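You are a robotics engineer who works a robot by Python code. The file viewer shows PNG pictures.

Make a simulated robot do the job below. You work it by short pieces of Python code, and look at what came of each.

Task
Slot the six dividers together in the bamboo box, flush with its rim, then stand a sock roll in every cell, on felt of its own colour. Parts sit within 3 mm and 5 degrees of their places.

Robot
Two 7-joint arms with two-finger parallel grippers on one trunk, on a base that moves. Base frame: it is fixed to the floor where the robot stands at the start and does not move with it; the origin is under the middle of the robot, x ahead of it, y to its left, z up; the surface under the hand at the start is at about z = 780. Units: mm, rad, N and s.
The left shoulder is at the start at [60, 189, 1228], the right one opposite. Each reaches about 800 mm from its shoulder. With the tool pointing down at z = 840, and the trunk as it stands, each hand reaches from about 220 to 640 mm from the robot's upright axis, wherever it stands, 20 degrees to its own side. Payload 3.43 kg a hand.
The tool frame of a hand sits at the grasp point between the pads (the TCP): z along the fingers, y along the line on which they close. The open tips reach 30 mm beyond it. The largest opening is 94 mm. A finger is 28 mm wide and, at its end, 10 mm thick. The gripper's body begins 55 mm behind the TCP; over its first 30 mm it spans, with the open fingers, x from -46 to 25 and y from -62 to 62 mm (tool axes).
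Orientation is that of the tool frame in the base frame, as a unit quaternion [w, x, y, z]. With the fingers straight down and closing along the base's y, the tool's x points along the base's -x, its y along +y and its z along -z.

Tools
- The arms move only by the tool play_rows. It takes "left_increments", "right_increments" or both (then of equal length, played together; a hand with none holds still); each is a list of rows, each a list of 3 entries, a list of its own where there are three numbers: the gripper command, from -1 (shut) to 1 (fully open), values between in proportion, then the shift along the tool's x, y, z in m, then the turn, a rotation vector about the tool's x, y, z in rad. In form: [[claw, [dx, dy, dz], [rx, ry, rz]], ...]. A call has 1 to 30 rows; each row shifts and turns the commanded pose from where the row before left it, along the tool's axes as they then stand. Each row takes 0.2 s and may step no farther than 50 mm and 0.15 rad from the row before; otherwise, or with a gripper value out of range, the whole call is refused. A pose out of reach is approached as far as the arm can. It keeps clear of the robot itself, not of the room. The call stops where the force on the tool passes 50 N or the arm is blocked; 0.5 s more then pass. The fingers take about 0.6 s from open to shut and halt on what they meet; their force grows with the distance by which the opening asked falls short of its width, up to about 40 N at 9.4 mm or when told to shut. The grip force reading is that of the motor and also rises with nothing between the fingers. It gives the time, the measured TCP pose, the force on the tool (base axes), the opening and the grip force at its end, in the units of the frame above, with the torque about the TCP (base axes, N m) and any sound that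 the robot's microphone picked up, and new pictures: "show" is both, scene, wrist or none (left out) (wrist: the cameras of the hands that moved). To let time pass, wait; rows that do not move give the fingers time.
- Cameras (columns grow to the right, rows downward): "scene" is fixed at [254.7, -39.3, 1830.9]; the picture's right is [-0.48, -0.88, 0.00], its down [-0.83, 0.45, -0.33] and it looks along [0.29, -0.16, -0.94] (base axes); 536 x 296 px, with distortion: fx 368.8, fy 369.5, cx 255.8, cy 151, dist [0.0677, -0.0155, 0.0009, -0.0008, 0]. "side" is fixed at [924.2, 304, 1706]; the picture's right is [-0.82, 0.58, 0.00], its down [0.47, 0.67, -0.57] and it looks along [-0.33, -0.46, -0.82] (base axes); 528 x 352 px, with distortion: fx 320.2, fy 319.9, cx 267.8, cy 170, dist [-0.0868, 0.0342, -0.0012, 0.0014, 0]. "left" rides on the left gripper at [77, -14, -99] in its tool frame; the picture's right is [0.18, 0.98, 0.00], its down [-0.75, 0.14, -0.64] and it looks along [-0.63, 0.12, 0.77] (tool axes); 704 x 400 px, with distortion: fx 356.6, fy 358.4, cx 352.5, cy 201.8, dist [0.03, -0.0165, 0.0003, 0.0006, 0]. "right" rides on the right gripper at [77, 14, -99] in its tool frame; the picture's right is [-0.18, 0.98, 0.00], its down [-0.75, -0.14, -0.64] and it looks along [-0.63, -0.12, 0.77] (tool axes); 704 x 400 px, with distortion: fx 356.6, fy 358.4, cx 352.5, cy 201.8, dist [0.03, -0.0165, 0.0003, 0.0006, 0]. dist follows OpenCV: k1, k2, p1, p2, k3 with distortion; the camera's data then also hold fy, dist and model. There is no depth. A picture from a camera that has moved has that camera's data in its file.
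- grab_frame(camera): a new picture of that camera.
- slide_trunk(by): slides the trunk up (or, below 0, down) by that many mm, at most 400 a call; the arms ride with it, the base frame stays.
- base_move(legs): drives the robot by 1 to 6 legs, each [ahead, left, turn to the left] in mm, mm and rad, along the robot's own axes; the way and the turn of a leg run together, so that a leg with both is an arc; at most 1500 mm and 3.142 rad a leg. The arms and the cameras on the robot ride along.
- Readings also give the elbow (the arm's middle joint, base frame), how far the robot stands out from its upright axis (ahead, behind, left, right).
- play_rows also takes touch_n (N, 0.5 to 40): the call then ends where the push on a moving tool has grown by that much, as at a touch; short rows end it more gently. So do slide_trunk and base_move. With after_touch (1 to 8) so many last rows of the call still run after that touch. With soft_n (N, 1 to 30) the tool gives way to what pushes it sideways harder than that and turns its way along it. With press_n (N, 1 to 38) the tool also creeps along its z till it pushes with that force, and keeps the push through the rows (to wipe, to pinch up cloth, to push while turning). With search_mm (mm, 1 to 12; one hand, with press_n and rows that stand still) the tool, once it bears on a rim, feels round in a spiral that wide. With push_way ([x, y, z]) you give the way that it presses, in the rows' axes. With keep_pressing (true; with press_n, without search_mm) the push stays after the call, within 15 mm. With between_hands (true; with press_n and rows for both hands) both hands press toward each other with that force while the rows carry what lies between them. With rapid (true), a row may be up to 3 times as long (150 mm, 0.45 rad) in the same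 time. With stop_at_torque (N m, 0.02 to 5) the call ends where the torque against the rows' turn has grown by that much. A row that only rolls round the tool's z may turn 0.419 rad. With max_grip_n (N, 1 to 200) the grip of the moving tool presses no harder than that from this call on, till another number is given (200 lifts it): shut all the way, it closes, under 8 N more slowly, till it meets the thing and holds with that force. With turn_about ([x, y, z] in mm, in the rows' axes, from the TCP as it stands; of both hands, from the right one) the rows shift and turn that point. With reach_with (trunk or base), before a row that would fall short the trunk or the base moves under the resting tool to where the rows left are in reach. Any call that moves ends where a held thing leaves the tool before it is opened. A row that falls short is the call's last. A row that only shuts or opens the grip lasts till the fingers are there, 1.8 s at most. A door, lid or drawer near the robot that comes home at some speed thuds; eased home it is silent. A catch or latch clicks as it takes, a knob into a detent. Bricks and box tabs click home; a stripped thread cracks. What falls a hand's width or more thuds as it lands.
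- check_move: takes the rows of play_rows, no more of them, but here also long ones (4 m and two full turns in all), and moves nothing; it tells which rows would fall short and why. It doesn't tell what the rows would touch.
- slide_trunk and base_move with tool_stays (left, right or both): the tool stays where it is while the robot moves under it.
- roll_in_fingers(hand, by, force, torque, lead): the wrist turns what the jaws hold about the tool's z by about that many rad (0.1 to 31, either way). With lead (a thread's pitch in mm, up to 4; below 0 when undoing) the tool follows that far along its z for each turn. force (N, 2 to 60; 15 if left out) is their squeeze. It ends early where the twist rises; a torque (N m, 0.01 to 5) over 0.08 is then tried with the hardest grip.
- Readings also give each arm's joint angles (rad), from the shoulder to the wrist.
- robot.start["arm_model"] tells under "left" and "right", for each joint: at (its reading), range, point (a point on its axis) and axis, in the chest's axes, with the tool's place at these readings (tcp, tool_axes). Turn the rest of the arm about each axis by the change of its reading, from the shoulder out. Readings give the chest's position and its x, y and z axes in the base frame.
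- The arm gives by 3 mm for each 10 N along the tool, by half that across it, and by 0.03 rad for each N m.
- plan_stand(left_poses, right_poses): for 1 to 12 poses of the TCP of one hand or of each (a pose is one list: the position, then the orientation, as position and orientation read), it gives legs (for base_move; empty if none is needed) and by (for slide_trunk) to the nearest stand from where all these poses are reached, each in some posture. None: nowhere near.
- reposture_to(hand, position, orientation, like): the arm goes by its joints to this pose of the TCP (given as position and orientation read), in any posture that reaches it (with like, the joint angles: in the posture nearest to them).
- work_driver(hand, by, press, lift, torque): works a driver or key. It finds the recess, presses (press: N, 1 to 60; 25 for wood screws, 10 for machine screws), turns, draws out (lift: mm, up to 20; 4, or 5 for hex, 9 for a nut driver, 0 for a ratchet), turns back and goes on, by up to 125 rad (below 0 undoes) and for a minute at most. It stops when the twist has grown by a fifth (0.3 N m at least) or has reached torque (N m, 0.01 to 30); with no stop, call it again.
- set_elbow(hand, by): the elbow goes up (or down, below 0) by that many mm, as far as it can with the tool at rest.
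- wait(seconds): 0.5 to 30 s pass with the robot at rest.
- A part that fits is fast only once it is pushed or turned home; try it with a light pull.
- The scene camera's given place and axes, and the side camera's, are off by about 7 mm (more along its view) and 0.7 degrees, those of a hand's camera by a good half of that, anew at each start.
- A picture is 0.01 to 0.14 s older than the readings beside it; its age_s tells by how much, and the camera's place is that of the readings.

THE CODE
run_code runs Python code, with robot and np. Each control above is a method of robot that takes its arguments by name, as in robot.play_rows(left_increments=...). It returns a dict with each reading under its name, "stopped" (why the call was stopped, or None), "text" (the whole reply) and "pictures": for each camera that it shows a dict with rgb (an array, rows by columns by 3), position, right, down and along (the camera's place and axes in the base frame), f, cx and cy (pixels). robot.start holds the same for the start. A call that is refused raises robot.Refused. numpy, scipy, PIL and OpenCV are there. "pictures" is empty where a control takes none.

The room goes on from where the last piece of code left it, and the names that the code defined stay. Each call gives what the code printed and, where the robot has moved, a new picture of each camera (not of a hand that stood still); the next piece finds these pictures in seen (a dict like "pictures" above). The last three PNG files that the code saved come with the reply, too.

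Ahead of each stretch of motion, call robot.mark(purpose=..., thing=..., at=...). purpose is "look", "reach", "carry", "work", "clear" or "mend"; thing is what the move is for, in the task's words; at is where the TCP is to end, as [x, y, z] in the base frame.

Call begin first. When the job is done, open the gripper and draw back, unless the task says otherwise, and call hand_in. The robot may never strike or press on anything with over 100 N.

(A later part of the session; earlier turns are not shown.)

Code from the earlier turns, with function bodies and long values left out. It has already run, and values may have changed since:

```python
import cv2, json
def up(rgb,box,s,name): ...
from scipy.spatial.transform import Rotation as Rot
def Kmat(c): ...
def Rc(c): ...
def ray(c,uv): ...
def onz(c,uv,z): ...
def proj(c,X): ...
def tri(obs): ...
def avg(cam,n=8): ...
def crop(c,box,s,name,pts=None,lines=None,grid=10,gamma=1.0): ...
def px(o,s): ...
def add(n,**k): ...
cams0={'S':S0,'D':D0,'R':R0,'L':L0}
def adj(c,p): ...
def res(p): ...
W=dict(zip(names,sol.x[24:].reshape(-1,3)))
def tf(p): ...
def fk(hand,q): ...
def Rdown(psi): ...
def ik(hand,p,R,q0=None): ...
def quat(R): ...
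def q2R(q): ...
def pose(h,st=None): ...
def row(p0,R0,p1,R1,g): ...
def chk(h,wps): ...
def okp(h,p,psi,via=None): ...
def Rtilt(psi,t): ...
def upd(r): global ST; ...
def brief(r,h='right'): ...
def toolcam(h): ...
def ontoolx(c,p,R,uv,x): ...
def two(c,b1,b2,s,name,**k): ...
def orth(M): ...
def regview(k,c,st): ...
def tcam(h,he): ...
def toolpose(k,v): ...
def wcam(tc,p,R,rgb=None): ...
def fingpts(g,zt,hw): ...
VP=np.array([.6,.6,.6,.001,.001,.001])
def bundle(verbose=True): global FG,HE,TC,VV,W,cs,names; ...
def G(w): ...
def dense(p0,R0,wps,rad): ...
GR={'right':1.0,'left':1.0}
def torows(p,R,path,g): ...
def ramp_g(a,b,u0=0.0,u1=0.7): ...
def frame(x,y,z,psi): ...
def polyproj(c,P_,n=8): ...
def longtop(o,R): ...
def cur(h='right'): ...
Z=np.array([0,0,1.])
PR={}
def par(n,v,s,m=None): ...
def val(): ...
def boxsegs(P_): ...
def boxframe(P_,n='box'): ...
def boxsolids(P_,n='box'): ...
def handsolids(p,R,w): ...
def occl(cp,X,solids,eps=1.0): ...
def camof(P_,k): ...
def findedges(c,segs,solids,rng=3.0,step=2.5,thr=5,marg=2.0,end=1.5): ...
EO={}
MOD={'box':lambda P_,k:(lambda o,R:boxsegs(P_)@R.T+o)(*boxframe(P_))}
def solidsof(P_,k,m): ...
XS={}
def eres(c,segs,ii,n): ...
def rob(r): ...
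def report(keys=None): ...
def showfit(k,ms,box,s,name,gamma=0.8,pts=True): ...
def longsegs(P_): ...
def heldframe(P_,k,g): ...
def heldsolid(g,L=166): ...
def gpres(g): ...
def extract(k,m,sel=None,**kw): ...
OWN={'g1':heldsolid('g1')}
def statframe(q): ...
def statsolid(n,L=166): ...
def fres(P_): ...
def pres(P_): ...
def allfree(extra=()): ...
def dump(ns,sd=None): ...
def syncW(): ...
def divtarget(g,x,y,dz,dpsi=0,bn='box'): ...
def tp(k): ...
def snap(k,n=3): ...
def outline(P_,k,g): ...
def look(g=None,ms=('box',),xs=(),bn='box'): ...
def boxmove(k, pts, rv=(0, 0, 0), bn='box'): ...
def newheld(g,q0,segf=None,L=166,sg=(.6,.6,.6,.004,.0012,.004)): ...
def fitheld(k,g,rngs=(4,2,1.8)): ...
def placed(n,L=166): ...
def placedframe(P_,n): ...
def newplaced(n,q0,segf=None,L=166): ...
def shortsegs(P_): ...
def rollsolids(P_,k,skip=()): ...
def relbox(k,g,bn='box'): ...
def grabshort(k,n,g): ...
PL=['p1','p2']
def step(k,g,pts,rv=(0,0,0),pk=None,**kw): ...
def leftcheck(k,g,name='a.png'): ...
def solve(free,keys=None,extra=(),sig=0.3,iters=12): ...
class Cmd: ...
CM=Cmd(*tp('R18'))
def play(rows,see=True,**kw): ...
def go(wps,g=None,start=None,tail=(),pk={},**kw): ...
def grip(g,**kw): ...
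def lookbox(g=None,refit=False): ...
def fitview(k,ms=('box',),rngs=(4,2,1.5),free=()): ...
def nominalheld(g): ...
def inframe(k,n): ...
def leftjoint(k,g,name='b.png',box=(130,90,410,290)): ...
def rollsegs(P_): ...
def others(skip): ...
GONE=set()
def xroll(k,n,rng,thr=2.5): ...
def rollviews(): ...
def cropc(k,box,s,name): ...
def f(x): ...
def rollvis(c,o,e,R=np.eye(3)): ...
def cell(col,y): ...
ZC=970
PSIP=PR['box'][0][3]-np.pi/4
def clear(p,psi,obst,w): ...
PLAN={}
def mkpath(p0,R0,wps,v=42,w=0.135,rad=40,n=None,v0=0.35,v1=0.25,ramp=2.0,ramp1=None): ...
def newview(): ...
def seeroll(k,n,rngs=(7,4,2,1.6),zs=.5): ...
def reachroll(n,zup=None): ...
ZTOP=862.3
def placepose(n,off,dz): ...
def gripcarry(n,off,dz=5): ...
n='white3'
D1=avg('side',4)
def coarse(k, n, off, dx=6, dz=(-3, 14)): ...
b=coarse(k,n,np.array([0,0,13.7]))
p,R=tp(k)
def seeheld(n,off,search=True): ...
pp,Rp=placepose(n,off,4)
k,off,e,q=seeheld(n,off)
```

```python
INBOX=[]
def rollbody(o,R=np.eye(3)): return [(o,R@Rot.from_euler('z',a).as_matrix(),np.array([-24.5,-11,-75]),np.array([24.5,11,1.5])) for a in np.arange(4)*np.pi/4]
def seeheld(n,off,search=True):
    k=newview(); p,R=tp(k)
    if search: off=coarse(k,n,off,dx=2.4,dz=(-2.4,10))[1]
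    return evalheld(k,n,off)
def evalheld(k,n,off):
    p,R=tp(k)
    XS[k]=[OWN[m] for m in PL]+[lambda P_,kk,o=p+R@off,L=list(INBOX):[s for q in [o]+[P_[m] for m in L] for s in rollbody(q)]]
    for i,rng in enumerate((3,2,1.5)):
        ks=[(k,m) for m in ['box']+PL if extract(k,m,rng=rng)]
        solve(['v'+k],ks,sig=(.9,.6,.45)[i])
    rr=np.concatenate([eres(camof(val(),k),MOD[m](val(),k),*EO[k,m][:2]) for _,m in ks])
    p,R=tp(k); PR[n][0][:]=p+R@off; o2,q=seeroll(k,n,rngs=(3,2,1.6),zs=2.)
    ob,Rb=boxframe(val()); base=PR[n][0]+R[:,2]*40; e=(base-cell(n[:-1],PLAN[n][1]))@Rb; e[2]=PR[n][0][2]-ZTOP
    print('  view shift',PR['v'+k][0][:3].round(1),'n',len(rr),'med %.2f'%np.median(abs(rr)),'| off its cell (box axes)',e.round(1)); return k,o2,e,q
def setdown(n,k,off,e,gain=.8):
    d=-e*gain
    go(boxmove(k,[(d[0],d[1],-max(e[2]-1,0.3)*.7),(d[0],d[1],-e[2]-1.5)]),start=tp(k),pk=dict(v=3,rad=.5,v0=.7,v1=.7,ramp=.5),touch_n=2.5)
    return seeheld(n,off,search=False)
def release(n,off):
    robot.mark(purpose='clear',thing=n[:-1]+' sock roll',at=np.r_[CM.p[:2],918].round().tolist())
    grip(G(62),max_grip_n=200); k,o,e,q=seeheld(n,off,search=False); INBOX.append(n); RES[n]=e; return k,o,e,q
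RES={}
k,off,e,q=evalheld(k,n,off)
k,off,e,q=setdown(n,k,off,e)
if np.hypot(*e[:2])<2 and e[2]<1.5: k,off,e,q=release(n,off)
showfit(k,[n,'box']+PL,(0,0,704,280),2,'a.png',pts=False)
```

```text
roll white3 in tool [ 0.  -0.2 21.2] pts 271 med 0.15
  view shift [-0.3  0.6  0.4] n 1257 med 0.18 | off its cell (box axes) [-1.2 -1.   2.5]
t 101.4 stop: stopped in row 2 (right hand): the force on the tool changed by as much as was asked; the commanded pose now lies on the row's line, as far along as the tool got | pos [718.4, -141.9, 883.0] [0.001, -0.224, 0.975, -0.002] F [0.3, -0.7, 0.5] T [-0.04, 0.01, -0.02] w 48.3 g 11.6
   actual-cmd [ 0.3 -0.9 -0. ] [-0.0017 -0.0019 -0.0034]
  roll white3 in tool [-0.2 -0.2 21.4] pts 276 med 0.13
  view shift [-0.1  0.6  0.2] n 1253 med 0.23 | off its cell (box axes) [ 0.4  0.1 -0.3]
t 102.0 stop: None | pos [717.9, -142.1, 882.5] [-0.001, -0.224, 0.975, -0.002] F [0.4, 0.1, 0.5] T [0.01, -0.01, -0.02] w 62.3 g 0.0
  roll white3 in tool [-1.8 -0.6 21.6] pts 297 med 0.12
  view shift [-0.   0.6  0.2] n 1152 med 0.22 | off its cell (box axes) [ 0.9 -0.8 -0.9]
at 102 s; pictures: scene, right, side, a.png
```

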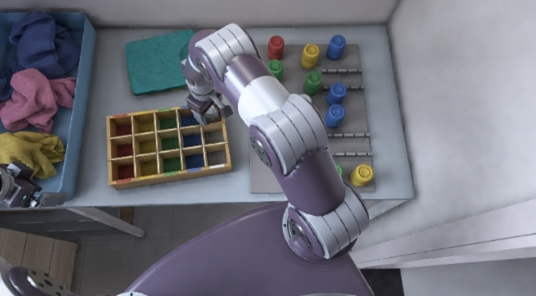

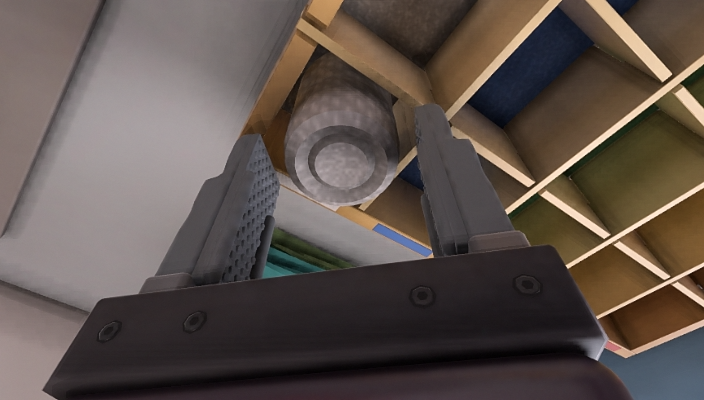

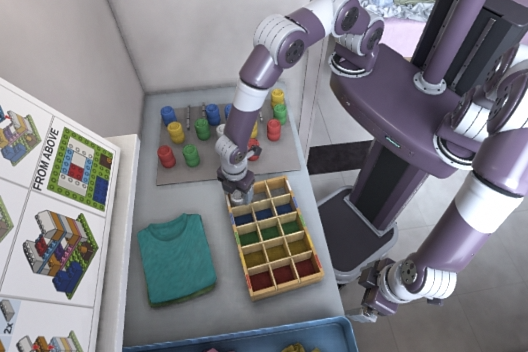

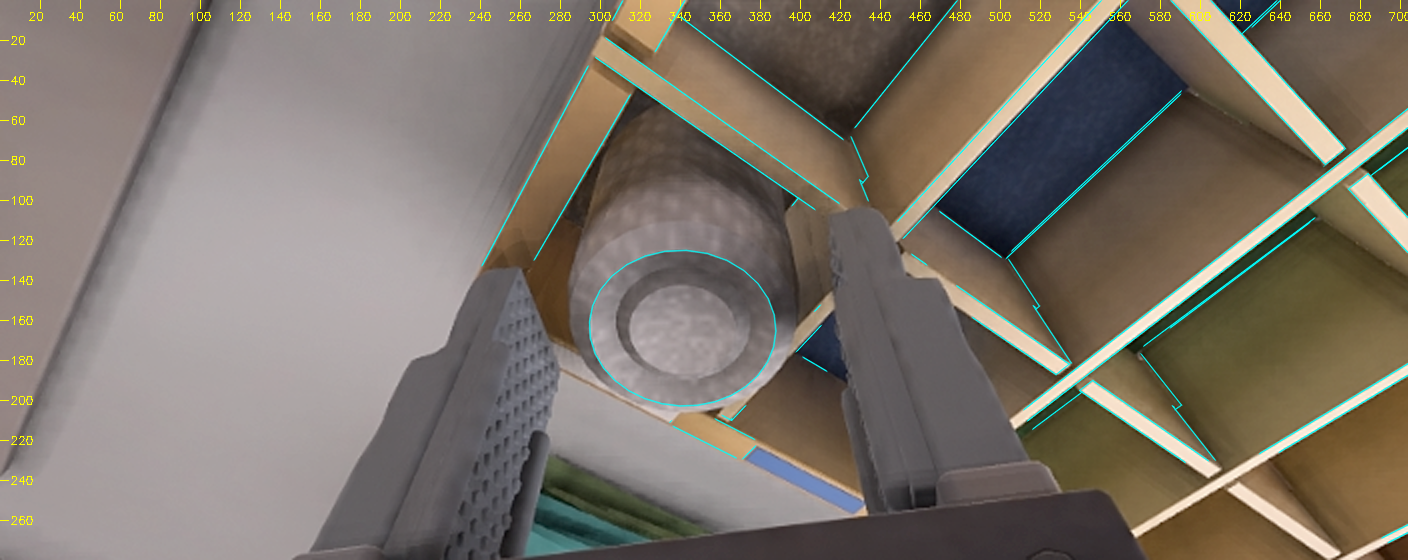

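```python
ZTOP=861.7
def gripcarry(n,off,dz=5):
    r=grip(G(42)); assert 43<r['right_gripper_width']<54
    GONE.add(n); k=newview(); off,q=seeroll(k,n,rngs=(5,3,2,1.6),zs=1)
    p0,R0_=CM.p.copy(),CM.R.copy(); pp,Rp=placepose(n,off,dz)
    robot.mark(purpose='carry',thing=n[:-1]+' sock roll',at=(pp-dz*Z).round().tolist())
    go([(np.r_[p0[:2],ZC],R0_),(np.r_[pp[:2],ZC],Rp),(pp,Rp)],pk=dict(rad=22,v=46,v0=.15,v1=.15,ramp1=8 if dz<30 else 3))
    return seeheld(n,off)
n='green3'; k,off,q=reachroll(n)
assert q<.4 and abs(off[0])<4 and abs(off[1])<4
k,off,e,q=gripcarry(n,off,dz=68)
```

```text
t 105.3 stop: None | pos [396.1, -367.8, 876.8] [0.002, -0.089, 0.996, -0.002] F [0.1, 0.6, -0.2] T [0.0, 0.04, 0.0] w 66.2 g 0.1
   actual-cmd [-0.8 -2.8  1. ] [-0.0035 -0.0043  0.005 ]
  roll green3 in tool [-0.3  1.8 15.5] pts 296 med 0.09
t 106.3 stop: None | pos [395.9, -367.7, 877.2] [0.001, -0.089, 0.996, -0.002] F [-0.2, -0.5, 0.2] T [0.03, -0.01, 0.01] w 48.5 g 24.3
  roll green3 in tool [-0.5 -0.3 15.7] pts 260 med 0.09
t 110.3 stop: None | pos [758.5, -21.1, 942.7] [0.0, -0.224, 0.975, 0.001] F [0.6, -1.0, 0.0] T [0.01, 0.02, 0.02] w 48.5 g 23.6
   actual-cmd [-1.8 -0.3 -2.1] [ 0.0023  0.0023 -0.0028]
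  roll green3 in tool [-0.8 -0.3 16.2] pts 256 med 0.12
  view shift [ 0.3  0.3 -0.4] n 1242 med 0.32 | off its cell (box axes) [-0.3  1.4 65.1]
at 110 s; pictures: scene, right, side
```

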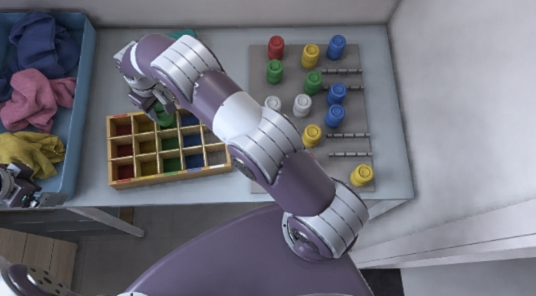

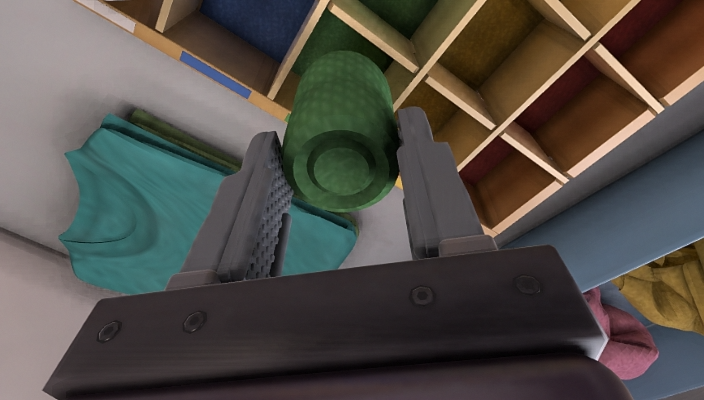

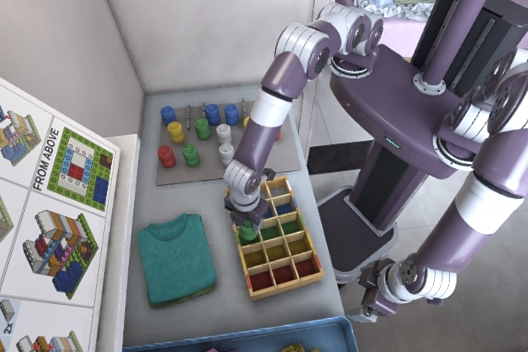

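```python
def finish(n,k,off,e):
    assert np.hypot(*e[:2])<4.5 and -1<e[2]<12,e
    k,off,e,q=setdown(n,k,off,e)
    assert np.hypot(*e[:2])<2.4 and e[2]<1.6,e
    return release(n,off)
def doroll(n):
    print('==',n); k,off,q=reachroll(n)
    assert q<.4 and abs(off[0])<4 and abs(off[1])<4.5 and 11.5<off[2]<18,off
    k,off,e,q=gripcarry(n,off,dz=6); assert q<.4
    return finish(n,k,off,e)
pp,Rp=placepose(n,off,6)
r=go([(np.r_[pp[:2],CM.p[2]-6],Rp),(pp,Rp)],pk=dict(rad=3,v=16,v0=.4,v1=.3,ramp=1,ramp1=1.5))
k,off,e,q=seeheld(n,off,False)
finish(n,k,off,e)
k,off,e,q=doroll('yellow3')
```

```text
t 112.4 stop: None | pos [760.4, -20.7, 885.0] [-0.001, -0.224, 0.975, 0.001] F [-0.1, 0.7, 0.2] T [0.01, -0.02, -0.03] w 48.5 g 23.9
   actual-cmd [0.4 1.2 1.8] [ 0.0013  0.0022 -0.0019]
  roll green3 in tool [-0.8 -0.3 16.2] pts 262 med 0.11
  view shift [-0.4  0.2 -0.3] n 1404 med 0.32 | off its cell (box axes) [1.4 0.6 7.5]
t 114.3 stop: stopped in row 4 (right hand): the force on the tool changed by as much as was asked; the commanded pose now lies on the row's line, as far along as the tool got | pos [759.8, -22.5, 877.4] [-0.001, -0.224, 0.975, 0.001] F [0.0, 0.3, -1.0] T [0.0, 0.02, 0.0] w 48.5 g 23.7
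   actual-cmd [-0.1  0.3  2.7] [ 0.0002  0.0027 -0.0019]
  roll green3 in tool [-0.8 -0.3 16.2] pts 264 med 0.13
  view shift [ 0.   0.6 -0.5] n 1395 med 0.31 | off its cell (box axes) [-0.2 -0.1 -0.4]
t 115.0 stop: None | pos [760.0, -22.9, 876.9] [0.001, -0.224, 0.975, -0.002] F [0.1, 1.0, 0.2] T [-0.03, -0.01, 0.03] w 61.6 g 0.0
  roll green3 in tool [-0.4 -0.5 15.8] pts 291 med 0.10
  view shift [ 0.4  0.9 -0.3] n 1303 med 0.30 | off its cell (box axes) [-1.  -0.6 -0.5]
== yellow3
t 119.8 stop: None | pos [355.7, -436.1, 874.5] [0.003, -0.088, 0.996, -0.001] F [-0.2, 0.0, 0.3] T [-0.01, 0.01, -0.01] w 65.5 g 0.1
   actual-cmd [-0.4  1.1 -1.5] [-0.0012 -0.0051  0.0024]
  roll yellow3 in tool [ 0.2 -0.7 13.3] pts 308 med 0.10
t 120.3 stop: None | pos [355.4, -436.8, 874.9] [0.003, -0.088, 0.996, -0.001] F [-1.2, -0.6, 0.5] T [-0.03, 0.02, -0.01] w 48.0 g 25.5
  roll yellow3 in tool [-0.5 -0.4 13.7] pts 277 med 0.12
t 126.4 stop: None | pos [721.5, 60.6, 883.7] [0.0, -0.225, 0.974, 0.001] F [0.6, 0.5, 0.2] T [0.01, 0.0, 0.04] w 48.0 g 25.3
   actual-cmd [1.1 0.1 1.6] [ 0.0007 -0.0003 -0.0002]
  roll yellow3 in tool [-0.7 -0.4 13.8] pts 281 med 0.11
  view shift [ 0.1  0.8 -1.6] n 1448 med 0.28 | off its cell (box axes) [ 1.4 -1.2  5.9]
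t 127.8 stop: stopped in row 3 (right hand): the force on the tool changed by as much as was asked; the commanded pose now lies on the row's line, as far along as the tool got | pos [719.4, 59.6, 876.4] [0.0, -0.225, 0.974, 0.001] F [-0.6, -0.6, -0.6] T [-0.02, 0.01, 0.02] w 48.0 g 25.4
   actual-cmd [0.5 0.6 1.2] [ 0.0008 -0.0001 -0.0002]
  roll yellow3 in tool [-0.7 -0.4 13.8] pts 280 med 0.12
  view shift [ 0.4 -0.4 -0.7] n 1468 med 0.29 | off its cell (box axes) [-0.3 -0.4 -0.4]
t 128.1 stop: None | pos [719.3, 60.8, 875.3] [0.0, -0.225, 0.974, 0.0] F [-0.5, 0.5, 0.9] T [0.04, -0.03, 0.03] w 62.0 g 0.1
  roll yellow3 in tool [ 0.2 -0.5 13.5] pts 307 med 0.11
  view shift [ 0.1  0.1 -0.9] n 1372 med 0.27 | off its cell (box axes) [-0.2  0.6 -0.8]
at 128 s; pictures: scene, right, side
```

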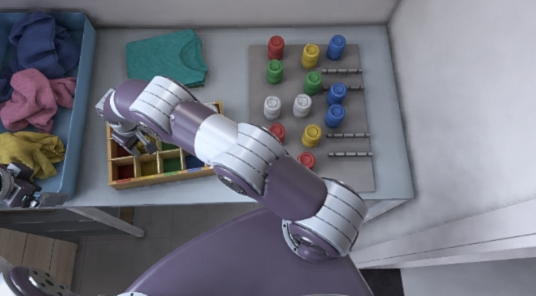

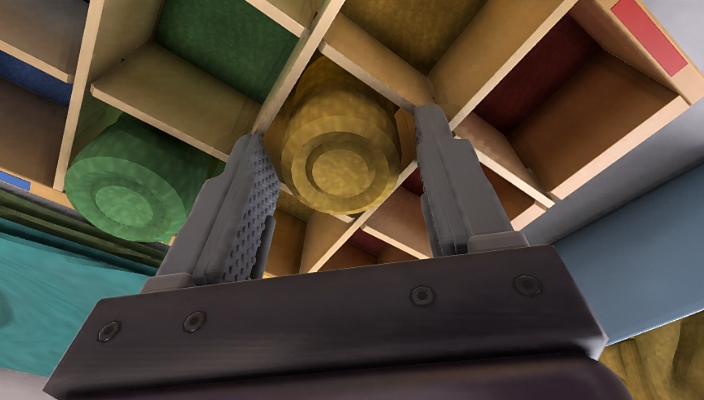

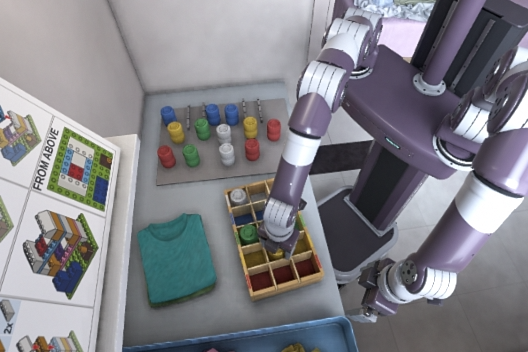

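```python
for n in ('red3','yellow2'): k,off,e,q=doroll(n)
```

```text
== red3
t 131.7 stop: None | pos [459.5, -315.7, 876.6] [-0.001, -0.087, 0.996, -0.001] F [-0.3, 0.8, 1.0] T [-0.02, -0.01, 0.03] w 65.8 g 0.1
   actual-cmd [-0.7 -1.1  0.8] [-0.0021  0.0032 -0.0008]
  roll red3 in tool [-0.5  0.2 16.4] pts 283 med 0.11
t 132.7 stop: None | pos [459.4, -315.2, 876.6] [-0.002, -0.087, 0.996, -0.001] F [-0.4, -1.0, 2.4] T [-0.1, 0.04, 0.0] w 48.5 g 26.4
  roll red3 in tool [-0.8 -0.3 16.6] pts 254 med 0.10
t 137.5 stop: None | pos [678.9, 139.8, 884.1] [0.002, -0.224, 0.974, -0.001] F [1.0, -0.3, 0.1] T [0.0, -0.03, -0.01] w 48.5 g 26.2
   actual-cmd [-1.3 -1.2  0.3] [-0.0015 -0.0024 -0.0002]
  roll red3 in tool [-0.8 -0.3 16.4] pts 257 med 0.11
  view shift [1.  0.  0.1] n 810 med 0.13 | off its cell (box axes) [-1.3 -0.1  6.7]
t 138.8 stop: stopped in row 3 (right hand): the force on the tool changed by as much as was asked; the commanded pose now lies on the row's line, as far along as the tool got | pos [680.3, 143.5, 878.5] [0.001, -0.224, 0.975, -0.001] F [0.2, -0.3, -0.7] T [0.0, 0.0, 0.01] w 48.5 g 26.3
   actual-cmd [0.7 1.2 2.3] [-0.0015 -0.002  -0.0022]
  roll red3 in tool [-0.8 -0.3 16.3] pts 266 med 0.10
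  view shift [-0.1 -0.6 -0.3] n 766 med 0.14 | off its cell (box axes) [ 1.4 -0.1  0.2]
t 139.4 stop: None | pos [680.4, 143.4, 878.2] [0.0, -0.224, 0.975, -0.002] F [0.1, 0.0, 0.3] T [0.02, 0.02, 0.03] w 61.5 g 0.0
  roll red3 in tool [-1.1  0.1 16.8] pts 289 med 0.10
  view shift [-0.3 -0.5 -0.3] n 758 med 0.13 | off its cell (box axes) [ 1.7  0.  -0.6]
== yellow2
t 143.5 stop: None | pos [523.7, -373.2, 873.6] [0.002, -0.089, 0.996, 0.001] F [-0.1, -0.3, -0.2] T [-0.01, 0.01, 0.01] w 66.6 g 0.0
   actual-cmd [-0.2  0.2 -2.3] [ 0.0031 -0.0024  0.0042]
  roll yellow2 in tool [-0.  -0.6 12.3] pts 305 med 0.12
t 144.0 stop: None | pos [523.9, -374.3, 873.4] [0.001, -0.089, 0.996, 0.001] F [0.1, 0.6, 0.2] T [-0.04, 0.03, 0.0] w 48.4 g 27.9
  roll yellow2 in tool [ 0.5 -0.2 12.5] pts 281 med 0.11
t 149.2 stop: None | pos [659.7, 80.0, 879.2] [0.001, -0.224, 0.974, -0.002] F [-0.1, 0.2, 0.3] T [0.02, 0.0, -0.01] w 48.6 g 24.8
   actual-cmd [-0.3 -1.3 -0.1] [-0.0035 -0.0035 -0.0006]
  roll yellow2 in tool [ 0.6 -0.2 12.4] pts 273 med 0.13
  view shift [1.2 0.2 0. ] n 1080 med 0.22 | off its cell (box axes) [-0.8 -1.4  6. ]
t 150.1 stop: None | pos [660.3, 79.7, 874.6] [0.001, -0.224, 0.975, -0.001] F [0.2, 0.5, 0.5] T [0.02, 0.04, -0.06] w 48.6 g 24.1
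   actual-cmd [ 0.9 -1.4  1.9] [-0.0015 -0.0031 -0.002 ]
  roll yellow2 in tool [ 0.6 -0.2 12.4] pts 273 med 0.14
  view shift [-0.1  0.3 -0.4] n 1052 med 0.23 | off its cell (box axes) [-0.5 -0.1  0. ]
t 150.7 stop: None | pos [660.6, 79.4, 874.5] [0.001, -0.224, 0.975, -0.001] F [0.2, -0.7, 0.3] T [0.01, -0.01, -0.01] w 61.9 g 0.1
  roll yellow2 in tool [ 0.5 -0.3 13.2] pts 308 med 0.11
  view shift [-0.3  0.2 -0.3] n 1000 med 0.20 | off its cell (box axes) [-0.8 -0.4 -0.8]
at 151 s; pictures: scene, right, side
```

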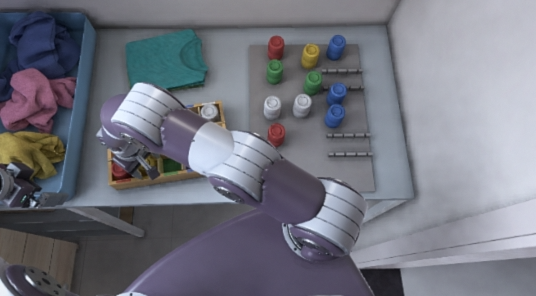

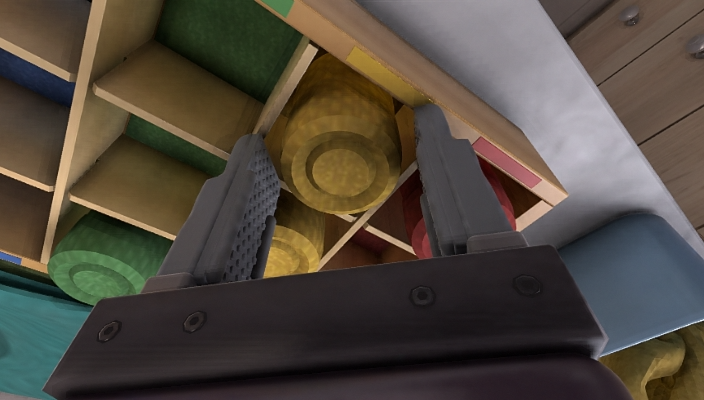

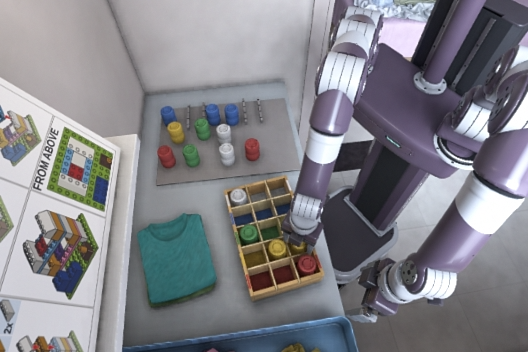

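```python
ZG=876.8
setdown.__defaults__=(.65,)
for n in ('blue3','white2','blue2'): k,off,e,q=doroll(n)
```

```text
== blue3
t 154.7 stop: None | pos [546.8, -468.0, 875.3] [0.001, -0.044, 0.999, 0.0] F [-0.1, 1.1, -0.6] T [-0.01, -0.02, 0.01] w 65.6 g 0.0
   actual-cmd [ 2.   0.1 -0.9] [ 0.0006 -0.0013  0.0011]
  roll blue3 in tool [ 1.4 -0.3 14.6] pts 292 med 0.13
t 155.2 stop: None | pos [546.6, -467.8, 875.4] [0.001, -0.044, 0.999, 0.0] F [0.6, -0.4, -0.1] T [-0.04, 0.01, 0.01] w 48.5 g 26.4
  roll blue3 in tool [ 1.1 -0.3 14.8] pts 268 med 0.11
t 160.0 stop: None | pos [678.3, -60.1, 883.1] [0.0, -0.226, 0.974, 0.0] F [0.9, -0.4, -0.5] T [0.01, 0.04, -0.01] w 48.5 g 25.4
   actual-cmd [-1.6  0.1  0.8] [ 0.0006  0.0004 -0.0001]
  roll blue3 in tool [ 1.  -0.3 14.7] pts 268 med 0.14
  view shift [ 0.1  0.4 -0. ] n 1418 med 0.25 | off its cell (box axes) [-0.   1.5  6.8]
t 161.3 stop: stopped in row 3 (right hand): the force on the tool changed by as much as was asked; the commanded pose now lies on the row's line, as far along as the tool got | pos [681.0, -60.2, 874.8] [0.0, -0.226, 0.974, 0.0] F [0.6, 0.1, 0.2] T [-0.01, 0.02, -0.02] w 48.5 g 26.1
   actual-cmd [0.  1.  1.3] [-0.0007 -0.001   0.0005]
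  roll blue3 in tool [ 1.  -0.3 14.7] pts 272 med 0.12
  view shift [-0.3  0.2  0.6] n 1454 med 0.27 | off its cell (box axes) [ 0.9 -0.2 -0.2]
t 161.9 stop: None | pos [680.6, -60.2, 874.7] [0.0, -0.226, 0.974, 0.0] F [0.0, 0.8, 0.4] T [0.0, -0.02, 0.0] w 62.3 g 0.0
  roll blue3 in tool [ 0.9 -0.2 14.7] pts 289 med 0.12
  view shift [-0.2  0.3  0.6] n 1361 med 0.26 | off its cell (box axes) [ 1.1  0.2 -0.3]
== white2
t 165.1 stop: None | pos [620.5, -399.2, 875.6] [0.0, -0.089, 0.996, -0.001] F [-0.5, -0.7, 0.5] T [-0.01, 0.02, -0.02] w 65.5 g 0.0
   actual-cmd [ 1.1  0.5 -0.8] [-0.0012  0.001   0.0025]
  roll white2 in tool [ 1.3  0.6 15.6] pts 303 med 0.13
t 165.7 stop: None | pos [620.4, -398.7, 875.7] [0.0, -0.089, 0.996, -0.001] F [0.6, -0.3, 0.2] T [0.0, 0.02, 0.06] w 48.3 g 26.2
  roll white2 in tool [ 1.2 -0.3 15.9] pts 277 med 0.13
t 169.8 stop: None | pos [658.2, -120.5, 883.8] [0.001, -0.225, 0.974, 0.0] F [-1.0, -0.6, 0.2] T [0.04, -0.03, 0.0] w 48.3 g 26.7
   actual-cmd [-1.1  0.2  1.1] [ 0.0007 -0.002  -0.0015]
  roll white2 in tool [ 1.2 -0.3 15.8] pts 277 med 0.13
  view shift [ 0.4  1.  -0.8] n 1329 med 0.36 | off its cell (box axes) [0.9 1.1 6.5]
t 171.2 stop: stopped in row 3 (right hand): the force on the tool changed by as much as was asked; the commanded pose now lies on the row's line, as far along as the tool got | pos [659.4, -119.8, 876.9] [0.001, -0.225, 0.974, 0.0] F [-0.1, 0.8, 0.1] T [0.0, 0.01, 0.04] w 48.3 g 26.6
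   actual-cmd [0.2 1.1 1.6] [ 0.     -0.0009 -0.0009]
  roll white2 in tool [ 1.2 -0.3 15.8] pts 288 med 0.13
  view shift [-0.2  0.7 -0.6] n 1302 med 0.31 | off its cell (box axes) [ 1.   0.1 -0.5]
t 172.0 stop: None | pos [659.7, -119.7, 876.9] [0.0, -0.225, 0.974, 0.0] F [0.0, -0.8, 0.2] T [-0.03, 0.0, 0.0] w 62.0 g 0.1
  roll white2 in tool [ 1.3 -0.6 16.1] pts 314 med 0.12
  view shift [-0.3  0.6 -0.6] n 1207 med 0.34 | off its cell (box axes) [ 0.8 -0.1 -0.7]
== blue2
t 175.5 stop: None | pos [603.8, -511.1, 875.3] [0.0, -0.088, 0.996, -0.001] F [1.2, -0.3, -0.2] T [0.02, -0.01, -0.01] w 66.0 g 0.1
   actual-cmd [ 1.9 -0.1 -1.8] [-0.0014  0.0006  0.0028]
  roll blue2 in tool [ 0.6  1.2 13.8] pts 299 med 0.12
t 176.0 stop: None | pos [603.7, -510.8, 875.3] [-0.001, -0.088, 0.996, -0.001] F [-0.6, 0.9, 0.6] T [0.02, -0.01, 0.01] w 48.0 g 24.6
  roll blue2 in tool [ 0.5 -0.3 13.9] pts 270 med 0.11
t 180.8 stop: None | pos [620.0, -40.5, 880.8] [-0.001, -0.223, 0.975, -0.001] F [-0.1, 0.3, -1.0] T [-0.02, 0.0, 0.03] w 48.0 g 24.0
   actual-cmd [ 0.5 -0.4 -0.6] [-0.0022  0.0026 -0.003 ]
  roll blue2 in tool [ 0.4 -0.3 14. ] pts 269 med 0.11
  view shift [-0.7 -0.1  0.8] n 704 med 0.22 | off its cell (box axes) [-0.6  0.1  6.2]
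t 182.2 stop: stopped in row 3 (right hand): the force on the tool changed by as much as was asked; the commanded pose now lies on the row's line, as far along as the tool got | pos [619.9, -40.3, 874.8] [-0.002, -0.223, 0.975, -0.001] F [0.6, 0.1, 0.2] T [-0.02, 0.04, 0.01] w 48.0 g 24.7
   actual-cmd [ 0.1 -0.4  1.3] [-0.0026  0.0031 -0.0027]
  roll blue2 in tool [ 0.3 -0.3 14.1] pts 278 med 0.11
  view shift [-0.3  0.1  0.3] n 725 med 0.26 | off its cell (box axes) [-0.  -0.1 -0.5]
t 182.8 stop: None | pos [619.5, -40.0, 874.8] [-0.001, -0.223, 0.975, -0.002] F [-0.6, 0.5, -0.6] T [0.0, 0.02, 0.01] w 62.2 g 0.0
  roll blue2 in tool [ 0.1 -0.6 14.1] pts 294 med 0.11
  view shift [-0.3  0.3  0.3] n 665 med 0.25 | off its cell (box axes) [ 0.2  0.  -0.4]
at 183 s; pictures: scene, right, side
```

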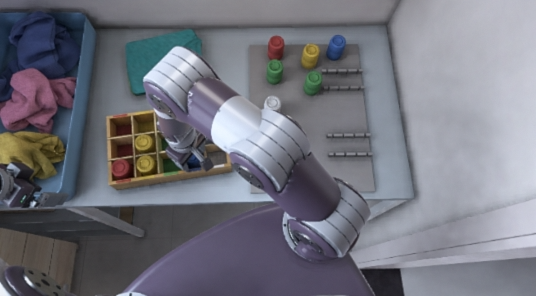

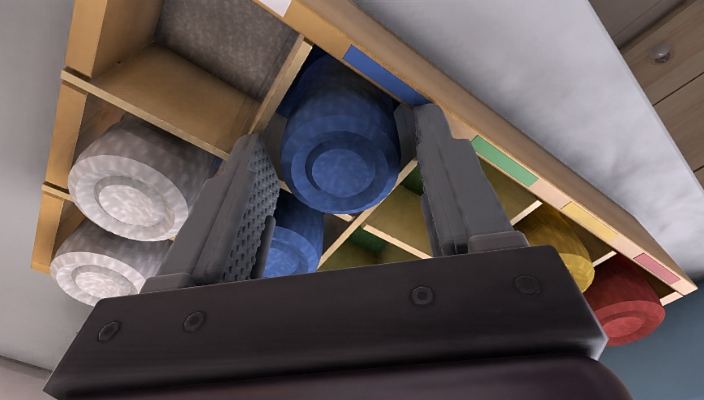

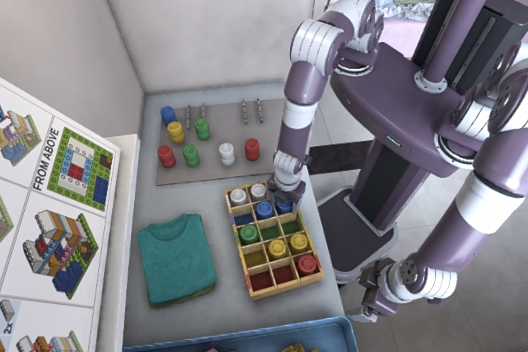

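```python
for n in ('green2','green1','white1'): k,off,e,q=doroll(n)
```

```text
== green2
t 186.5 stop: None | pos [671.2, -468.5, 877.4] [0.0, -0.088, 0.996, -0.001] F [0.6, 0.6, 0.2] T [0.01, 0.01, 0.02] w 66.0 g 0.0
   actual-cmd [-0.3  0.2  0.8] [-0.001   0.0009  0.001 ]
  roll green2 in tool [-0.2  0.5 16. ] pts 289 med 0.12
t 187.0 stop: None | pos [671.6, -468.3, 877.7] [0.0, -0.088, 0.996, -0.001] F [0.2, 0.0, 0.1] T [0.01, -0.02, -0.01] w 48.0 g 23.4
  roll green2 in tool [-0.5 -0.3 16.4] pts 263 med 0.12
t 192.5 stop: None | pos [699.3, -0.5, 883.7] [-0.001, -0.223, 0.975, -0.001] F [-0.6, 0.0, 0.3] T [0.02, -0.01, 0.01] w 48.0 g 23.5
   actual-cmd [0.4 0.  0.2] [-0.0027  0.0017 -0.0042]
  roll green2 in tool [-0.5 -0.3 16.4] pts 265 med 0.10
  view shift [0.8 0.3 0.3] n 1109 med 0.22 | off its cell (box axes) [ 0.5 -1.   6.5]
t 193.9 stop: stopped in row 3 (right hand): the force on the tool changed by as much as was asked; the commanded pose now lies on the row's line, as far along as the tool got | pos [697.3, -0.3, 877.0] [-0.001, -0.223, 0.975, -0.001] F [-0.1, 0.2, -0.5] T [0.0, -0.03, 0.02] w 48.0 g 23.5
   actual-cmd [-0.9 -0.1  0.9] [-0.0027  0.0011 -0.0033]
  roll green2 in tool [-0.5 -0.3 16.4] pts 276 med 0.11
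  view shift [0.7 0.2 0.4] n 1123 med 0.28 | off its cell (box axes) [-0.4  0.7 -0.7]
t 195.1 stop: None | pos [697.6, 0.2, 876.5] [-0.001, -0.223, 0.975, -0.001] F [-0.1, 0.1, 0.4] T [0.01, -0.02, 0.04] w 62.1 g 0.1
  roll green2 in tool [ 0.4 -1.  15.7] pts 306 med 0.12
  view shift [ 0.5 -0.  -0.2] n 1050 med 0.33 | off its cell (box axes) [-1.   0.7 -0.7]
== green1
t 199.1 stop: None | pos [757.0, -383.6, 877.3] [0.002, -0.087, 0.996, 0.001] F [0.8, 0.5, -0.2] T [0.02, -0.02, -0.01] w 66.3 g 0.2
   actual-cmd [-3.   0.8  1. ] [ 0.0032 -0.0027 -0.0005]
  roll green1 in tool [-3.  -0.1 16.7] pts 266 med 0.13
t 200.0 stop: None | pos [757.1, -384.0, 877.6] [0.001, -0.087, 0.996, 0.0] F [-0.9, -0.8, 0.7] T [-0.08, -0.01, 0.01] w 48.0 g 23.3
  roll green1 in tool [-3.7 -0.3 17.3] pts 241 med 0.10
t 204.6 stop: None | pos [635.5, 18.4, 884.7] [0.002, -0.225, 0.974, 0.001] F [-1.0, -0.4, 0.1] T [0.02, 0.03, 0.0] w 48.0 g 22.6
   actual-cmd [-0.7  0.3 -0.1] [ 0.0029 -0.0026 -0.0016]
  roll green1 in tool [-3.6 -0.3 17.1] pts 249 med 0.10
  view shift [ 1.4  0.1 -0.4] n 586 med 0.28 | off its cell (box axes) [ 0.8 -0.6  5.8]
t 206.0 stop: stopped in row 3 (right hand): the force on the tool changed by as much as was asked; the commanded pose now lies on the row's line, as far along as the tool got | pos [636.6, 18.9, 877.6] [0.003, -0.225, 0.974, 0.001] F [-0.6, 0.6, 0.5] T [0.02, 0.01, 0.01] w 48.0 g 22.5
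   actual-cmd [1.2 0.2 0.8] [ 0.0022 -0.0037 -0.0015]
  roll green1 in tool [-3.5 -0.3 17. ] pts 251 med 0.10
  view shift [ 0.7 -0.3 -1. ] n 611 med 0.36 | off its cell (box axes) [ 0.2 -1.3 -1.2]
t 207.0 stop: None | pos [636.3, 18.6, 877.6] [0.002, -0.225, 0.974, 0.001] F [-0.4, 0.8, -0.4] T [0.01, 0.0, -0.01] w 62.1 g 0.1
  roll green1 in tool [-4.  -0.1 17. ] pts 279 med 0.12
  view shift [ 0.8 -0.3 -0.9] n 586 med 0.35 | off its cell (box axes) [ 0.1 -1.4 -1.2]
== white1
t 210.1 stop: None | pos [655.9, -317.8, 876.8] [0.0, -0.086, 0.996, -0.002] F [0.8, 0.1, 0.6] T [0.0, 0.03, 0.02] w 66.1 g 0.1
   actual-cmd [-0.1  0.5  1.2] [-0.0025  0.0015 -0.0015]
  roll white1 in tool [-0.2  0.4 16. ] pts 311 med 0.13
t 210.8 stop: None | pos [656.3, -318.2, 877.0] [0.0, -0.086, 0.996, -0.002] F [-0.6, -0.2, 0.9] T [-0.02, 0.0, 0.03] w 48.5 g 26.3
  roll white1 in tool [ 0.  -0.3 16.1] pts 275 med 0.14
t 214.3 stop: None | pos [598.1, -99.7, 883.2] [0.0, -0.225, 0.974, 0.0] F [0.3, -0.9, -1.5] T [0.04, 0.03, 0.0] w 48.5 g 26.1
   actual-cmd [ 0.2  0.1 -0.5] [-0.001   0.002   0.0002]
  roll white1 in tool [ 0.2 -0.2 15.9] pts 280 med 0.12
  view shift [-0.8  0.4  0.2] n 310 med 0.25 | off its cell (box axes) [0.2 1.  5.8]
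t 215.2 stop: None | pos [599.1, -101.5, 877.6] [-0.001, -0.225, 0.974, 0.0] F [-0.1, -0.2, 0.0] T [-0.01, 0.01, 0.0] w 48.5 g 26.2
   actual-cmd [ 0.3 -1.   1.5] [-0.0014  0.0028  0.0004]
  roll white1 in tool [ 0.2 -0.2 16. ] pts 281 med 0.11
  view shift [ 0.   0.1 -0.4] n 309 med 0.30 | off its cell (box axes) [-1.1 -1.  -0.3]
t 215.8 stop: None | pos [599.4, -102.0, 877.8] [-0.001, -0.225, 0.974, 0.0] F [0.3, -1.2, -0.4] T [-0.04, 0.01, 0.02] w 62.5 g 0.0
  roll white1 in tool [ 0.  -0.  16.3] pts 314 med 0.11
  view shift [-0.1  0.2 -0.3] n 262 med 0.26 | off its cell (box axes) [-1.2 -1.2 -0.3]
at 216 s; pictures: scene, right, side
```

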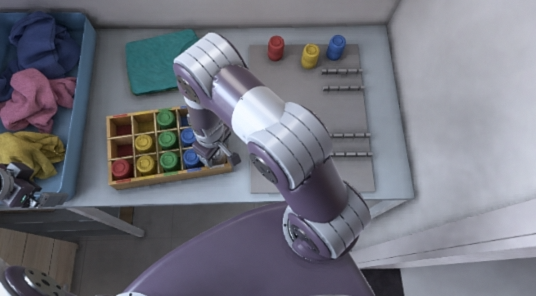

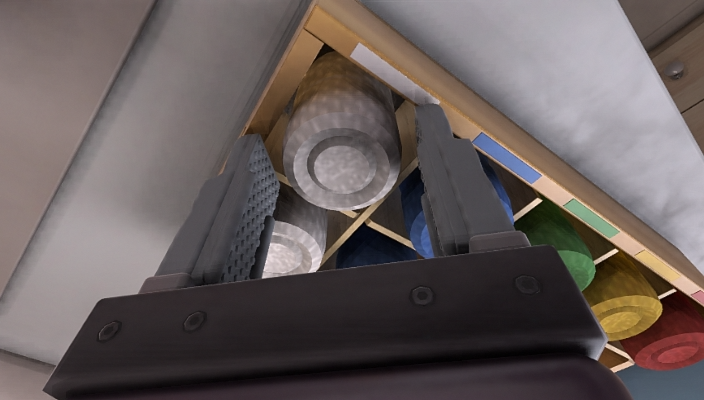

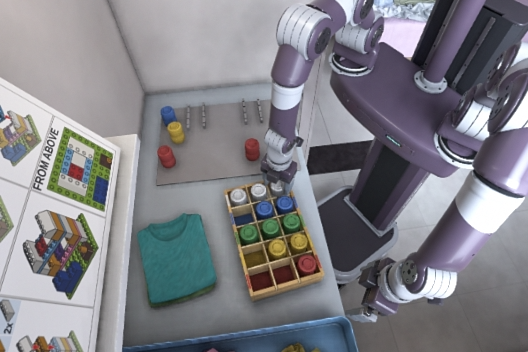

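```python
p0,R0_=CM.p.copy(),CM.R.copy()
robot.mark(purpose='clear',thing='white sock roll',at=[round(p0[0]),round(p0[1]),930])
go([(np.r_[p0[:2],930],R0_)],pk=dict(v=30,v0=.4,v1=.4,ramp=.7))
robot.mark(purpose='reach',thing='red sock roll',at=[round(p0[0]+100),round(p0[1]),930])
r=upd(robot.base_move(legs=[[102,0,0]])); brief(r); brief(r,'left'); print(r['robot x, y, heading'],r['chest position'],r['chest axes'])
k=newview(); XS[k]=[OWN[m] for m in PL]+[lambda P_,kk,L=list(INBOX):[s for m in L for s in rollbody(P_[m])]]
PR['v'+k][2]=VP*2
fitview(k,['box']+PL,rngs=(5,3,2,1.5)); dump(['v'+k])
showfit(k,['box']+PL,(0,0,704,280),2,'a.png',pts=False)
```

```text
t 216.9 stop: None | pos [598.4, -102.5, 930.0] [0.001, -0.225, 0.974, -0.001] F [-0.5, -0.6, 0.5] T [-0.02, -0.01, 0.0] w 62.5 g 0.1
   actual-cmd [ 0.4 -1.8 -0.2] [-0.0011 -0.0004 -0.0011]
t 218.7 stop: None | pos [701.2, -102.6, 929.3] [0.0, -0.224, 0.975, -0.001] F [-0.2, -0.3, -0.5] T [0.01, 0.01, 0.0] w 62.5 g 0.0
t 218.7 stop: None | pos [763.2, 291.0, 1004.6] [0.111, 0.511, 0.85, -0.065] F [0.1, -0.2, 0.2] T [-0.01, -0.01, 0.03] w 93.9 g 0.1
[323.4, 1.0, -0.003] [325.9, 1.2, 1233.6] [[1.0, -0.0005, -0.0004], [0.0005, 1.0, -0.0003], [0.0004, 0.0003, 1.0]]
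R93 box 173 med|r| 0.36  >0.7px 0.48
R93 p1 169 med|r| 0.10  >0.7px 0.01
R93 p2 288 med|r| 0.13  >0.7px 0.05
R93 p3 28 med|r| 0.26  >0.7px 0.00
R93 p4 138 med|r| 0.56  >0.7px 0.22
R93 p5 33 med|r| 0.12  >0.7px 0.00
R93 p6 131 med|r| 0.22  >0.7px 0.12
vR93 [-0.2816  1.6081  0.2343 -0.0009 -0.0016  0.0009]
at 219 s; pictures: scene, right, left, side, a.png
```

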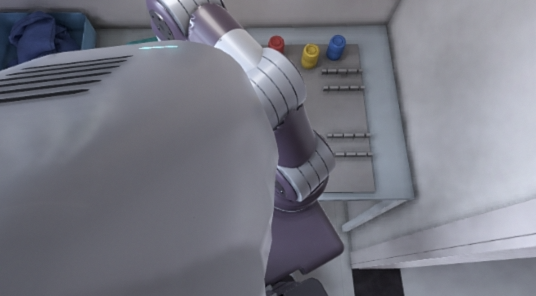

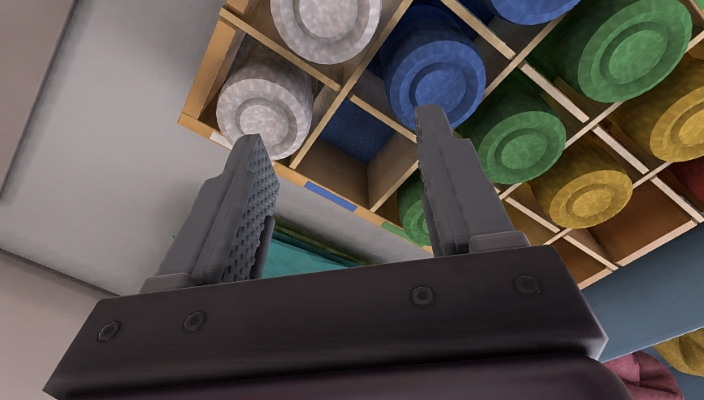

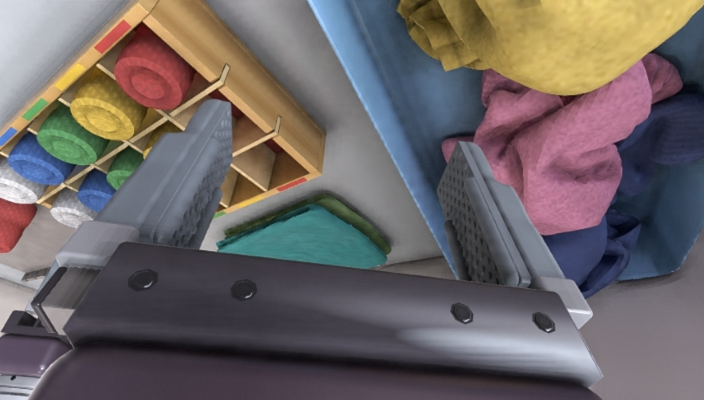

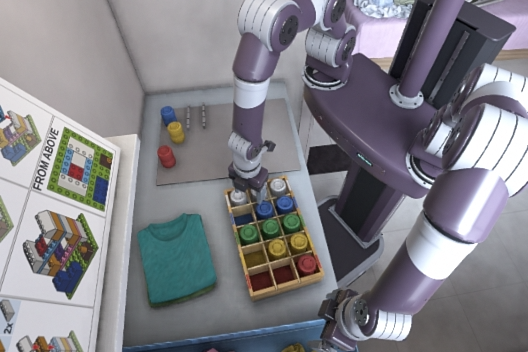

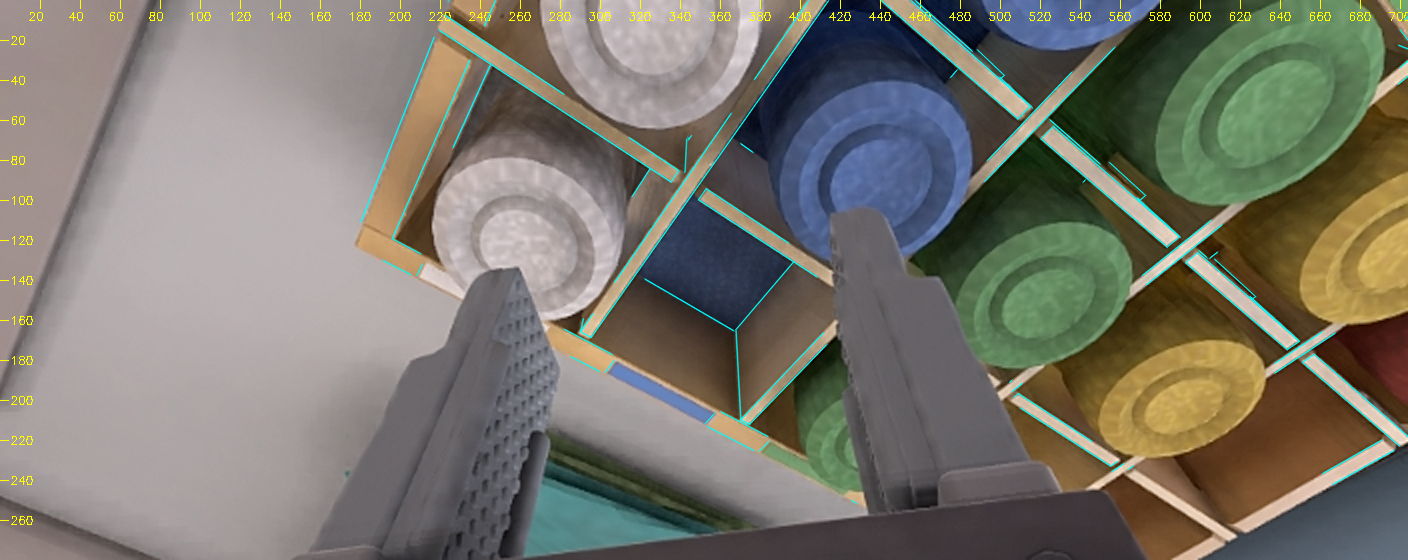

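```python
Rold=CM.R.copy(); CM=Cmd(*tp(k)); CM.R=Rot.from_matrix([CM.R,Rold]).mean().as_matrix(); CM.P=np.diag([1.3**2]*3+[.003**2]*3)
for n in ('red2','red1','yellow1','blue1'):
    a=PLAN[n][0]; c_=cell(n[:-1],PLAN[n][1]); w=W[n]
    print(n,chk('right',[([w[0],w[1],922],Rdown(a)),([w[0],w[1],ZG],Rdown(a)),([w[0],w[1],ZC],Rdown(a)),([c_[0],c_[1],ZC],Rdown(PSIP)),([c_[0],c_[1],ZG],Rdown(PSIP))])['text'])
def reachroll(n):
    p0,R0_=CM.p.copy(),CM.R.copy(); tg=np.r_[W[n][:2],ZG]; Rg=Rdown(PLAN[n][0]); g0=GR['right']
    robot.mark(purpose='reach',thing=n[:-1]+' sock roll',at=tg.round().tolist())
    first=(np.r_[p0[:2],918],R0_) if p0[2]<915 else (p0+(np.r_[tg[:2],922]-p0)*.15,R0_)
    go([first,(np.r_[tg[:2],922],Rg),(tg,Rg)],g=lambda i,N,u:g0+(G(66)-g0)*float(np.clip((u-1.05)/.4,0,1)),pk=dict(rad=20,v=46,v0=.3,v1=.15,ramp1=4))
    k=newview(); off,q=seeroll(k,n); return k,off,q
```

```text
red2 every row is in reach
red1 every row is in reach
yellow1 every row is in reach
blue1 every row is in reach
at 219 s; pictures: scene, side
```

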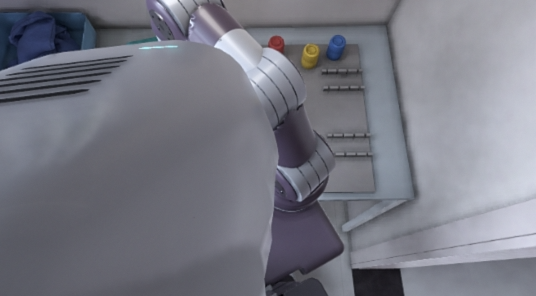

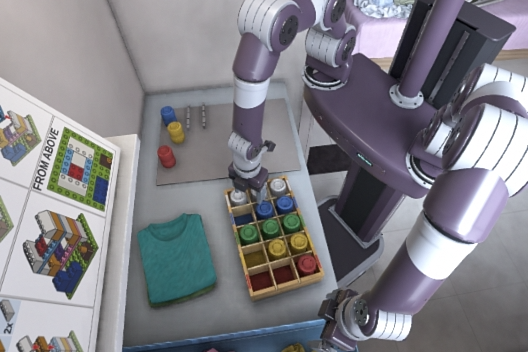

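```python
for n in ('red2','red1'): k,off,e,q=doroll(n)
```

```text
== red2
t 221.0 stop: None | pos [572.9, -283.1, 877.6] [-0.001, -0.088, 0.996, 0.0] F [-0.7, 0.2, 0.3] T [0.01, -0.01, 0.0] w 65.7 g 0.0
   actual-cmd [-1.1  0.2  0.7] [0.0007 0.0019 0.0017]
  roll red2 in tool [-0.4 -2.4 16.2] pts 278 med 0.09
t 221.6 stop: None | pos [574.8, -281.7, 879.1] [-0.002, -0.084, 0.996, 0.0] F [-0.6, 0.7, 2.2] T [-0.03, 0.0, 0.01] w 48.3 g 26.8
  roll red2 in tool [-0.1 -3.5 18. ] pts 139 med 0.74
t 226.2 stop: None | pos [741.8, 124.9, 885.4] [0.0, -0.226, 0.974, -0.001] F [-0.5, 0.1, 0.1] T [-0.03, -0.01, -0.02] w 48.3 g 26.7
   actual-cmd [ 1.9  0.3 -0.1] [-0.0021  0.0001  0.0018]
  roll red2 in tool [-0.6 -0.5 17.2] pts 260 med 0.12
  view shift [-0.  -0.4 -0.5] n 745 med 0.32 | off its cell (box axes) [ 2.7 -0.   6.2]
t 227.6 stop: stopped in row 3 (right hand): the force on the tool changed by as much as was asked; the commanded pose now lies on the row's line, as far along as the tool got | pos [739.9, 121.5, 878.6] [0.0, -0.226, 0.974, -0.001] F [0.2, -0.1, 0.1] T [0.0, -0.01, 0.01] w 48.3 g 26.5
   actual-cmd [-0.1 -0.7  1.2] [-0.0013  0.0002  0.0023]
  roll red2 in tool [-0.6 -0.5 17.1] pts 272 med 0.13
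  view shift [ 1.1  0.1 -0.1] n 736 med 0.29 | off its cell (box axes) [ 0.5 -0.1  0.1]
t 228.1 stop: None | pos [740.2, 121.3, 878.6] [-0.001, -0.226, 0.974, -0.001] F [0.4, -0.6, -0.3] T [-0.01, 0.01, 0.0] w 62.4 g 0.1
  roll red2 in tool [-0.3  1.  17.8] pts 299 med 0.11
  view shift [ 1.1  0.1 -0.1] n 706 med 0.26 | off its cell (box axes) [ 1.1  0.9 -0.6]
== red1
t 232.3 stop: None | pos [834.2, -431.0, 876.3] [-0.001, -0.087, 0.996, 0.001] F [0.3, 0.0, -0.5] T [-0.02, -0.03, -0.01] w 66.2 g 0.1
   actual-cmd [ 1.7 -1.6 -0.7] [-0.      0.0027 -0.0007]
  roll red1 in tool [-0.4  2.1 15.3] pts 304 med 0.10
t 232.9 stop: None | pos [834.3, -430.5, 876.8] [-0.002, -0.088, 0.996, 0.001] F [-1.2, 0.5, 1.0] T [-0.02, 0.02, -0.01] w 48.2 g 23.5
  roll red1 in tool [-0.2 -0.4 15.7] pts 261 med 0.14
t 237.9 stop: None | pos [803.2, 99.3, 884.9] [0.0, -0.222, 0.975, 0.001] F [0.1, 0.6, -1.8] T [0.0, 0.02, -0.03] w 48.2 g 23.4
   actual-cmd [ 1.7 -0.6  1.5] [ 0.0018  0.0014 -0.0057]
  roll red1 in tool [-0.2 -0.4 15.6] pts 269 med 0.14
  view shift [ 0.5 -0.5 -0.1] n 537 med 0.30 | off its cell (box axes) [-0.4 -2.4  7.5]
t 239.4 stop: stopped in row 4 (right hand): the force on the tool changed by as much as was asked; the commanded pose now lies on the row's line, as far along as the tool got | pos [801.6, 99.5, 876.9] [0.0, -0.222, 0.975, 0.001] F [-0.2, 0.1, -0.7] T [-0.02, 0.01, 0.03] w 48.2 g 23.3
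   actual-cmd [ 0.5 -0.9  1.9] [ 0.0023  0.0015 -0.0048]
  roll red1 in tool [-0.2 -0.4 15.5] pts 268 med 0.14
  view shift [ 0.3 -0.2  0.9] n 571 med 0.39 | off its cell (box axes) [-0.5  0.   0.5]
t 240.0 stop: None | pos [801.8, 99.3, 876.8] [-0.001, -0.222, 0.975, 0.001] F [0.2, 0.8, -0.2] T [0.0, -0.02, 0.01] w 62.0 g 0.0
  roll red1 in tool [-0.5  1.  16.3] pts 304 med 0.11
  view shift [ 0.1 -0.2  0.7] n 558 med 0.36 | off its cell (box axes) [ 0.4  0.7 -0.5]
at 240 s; pictures: scene, right, side
```

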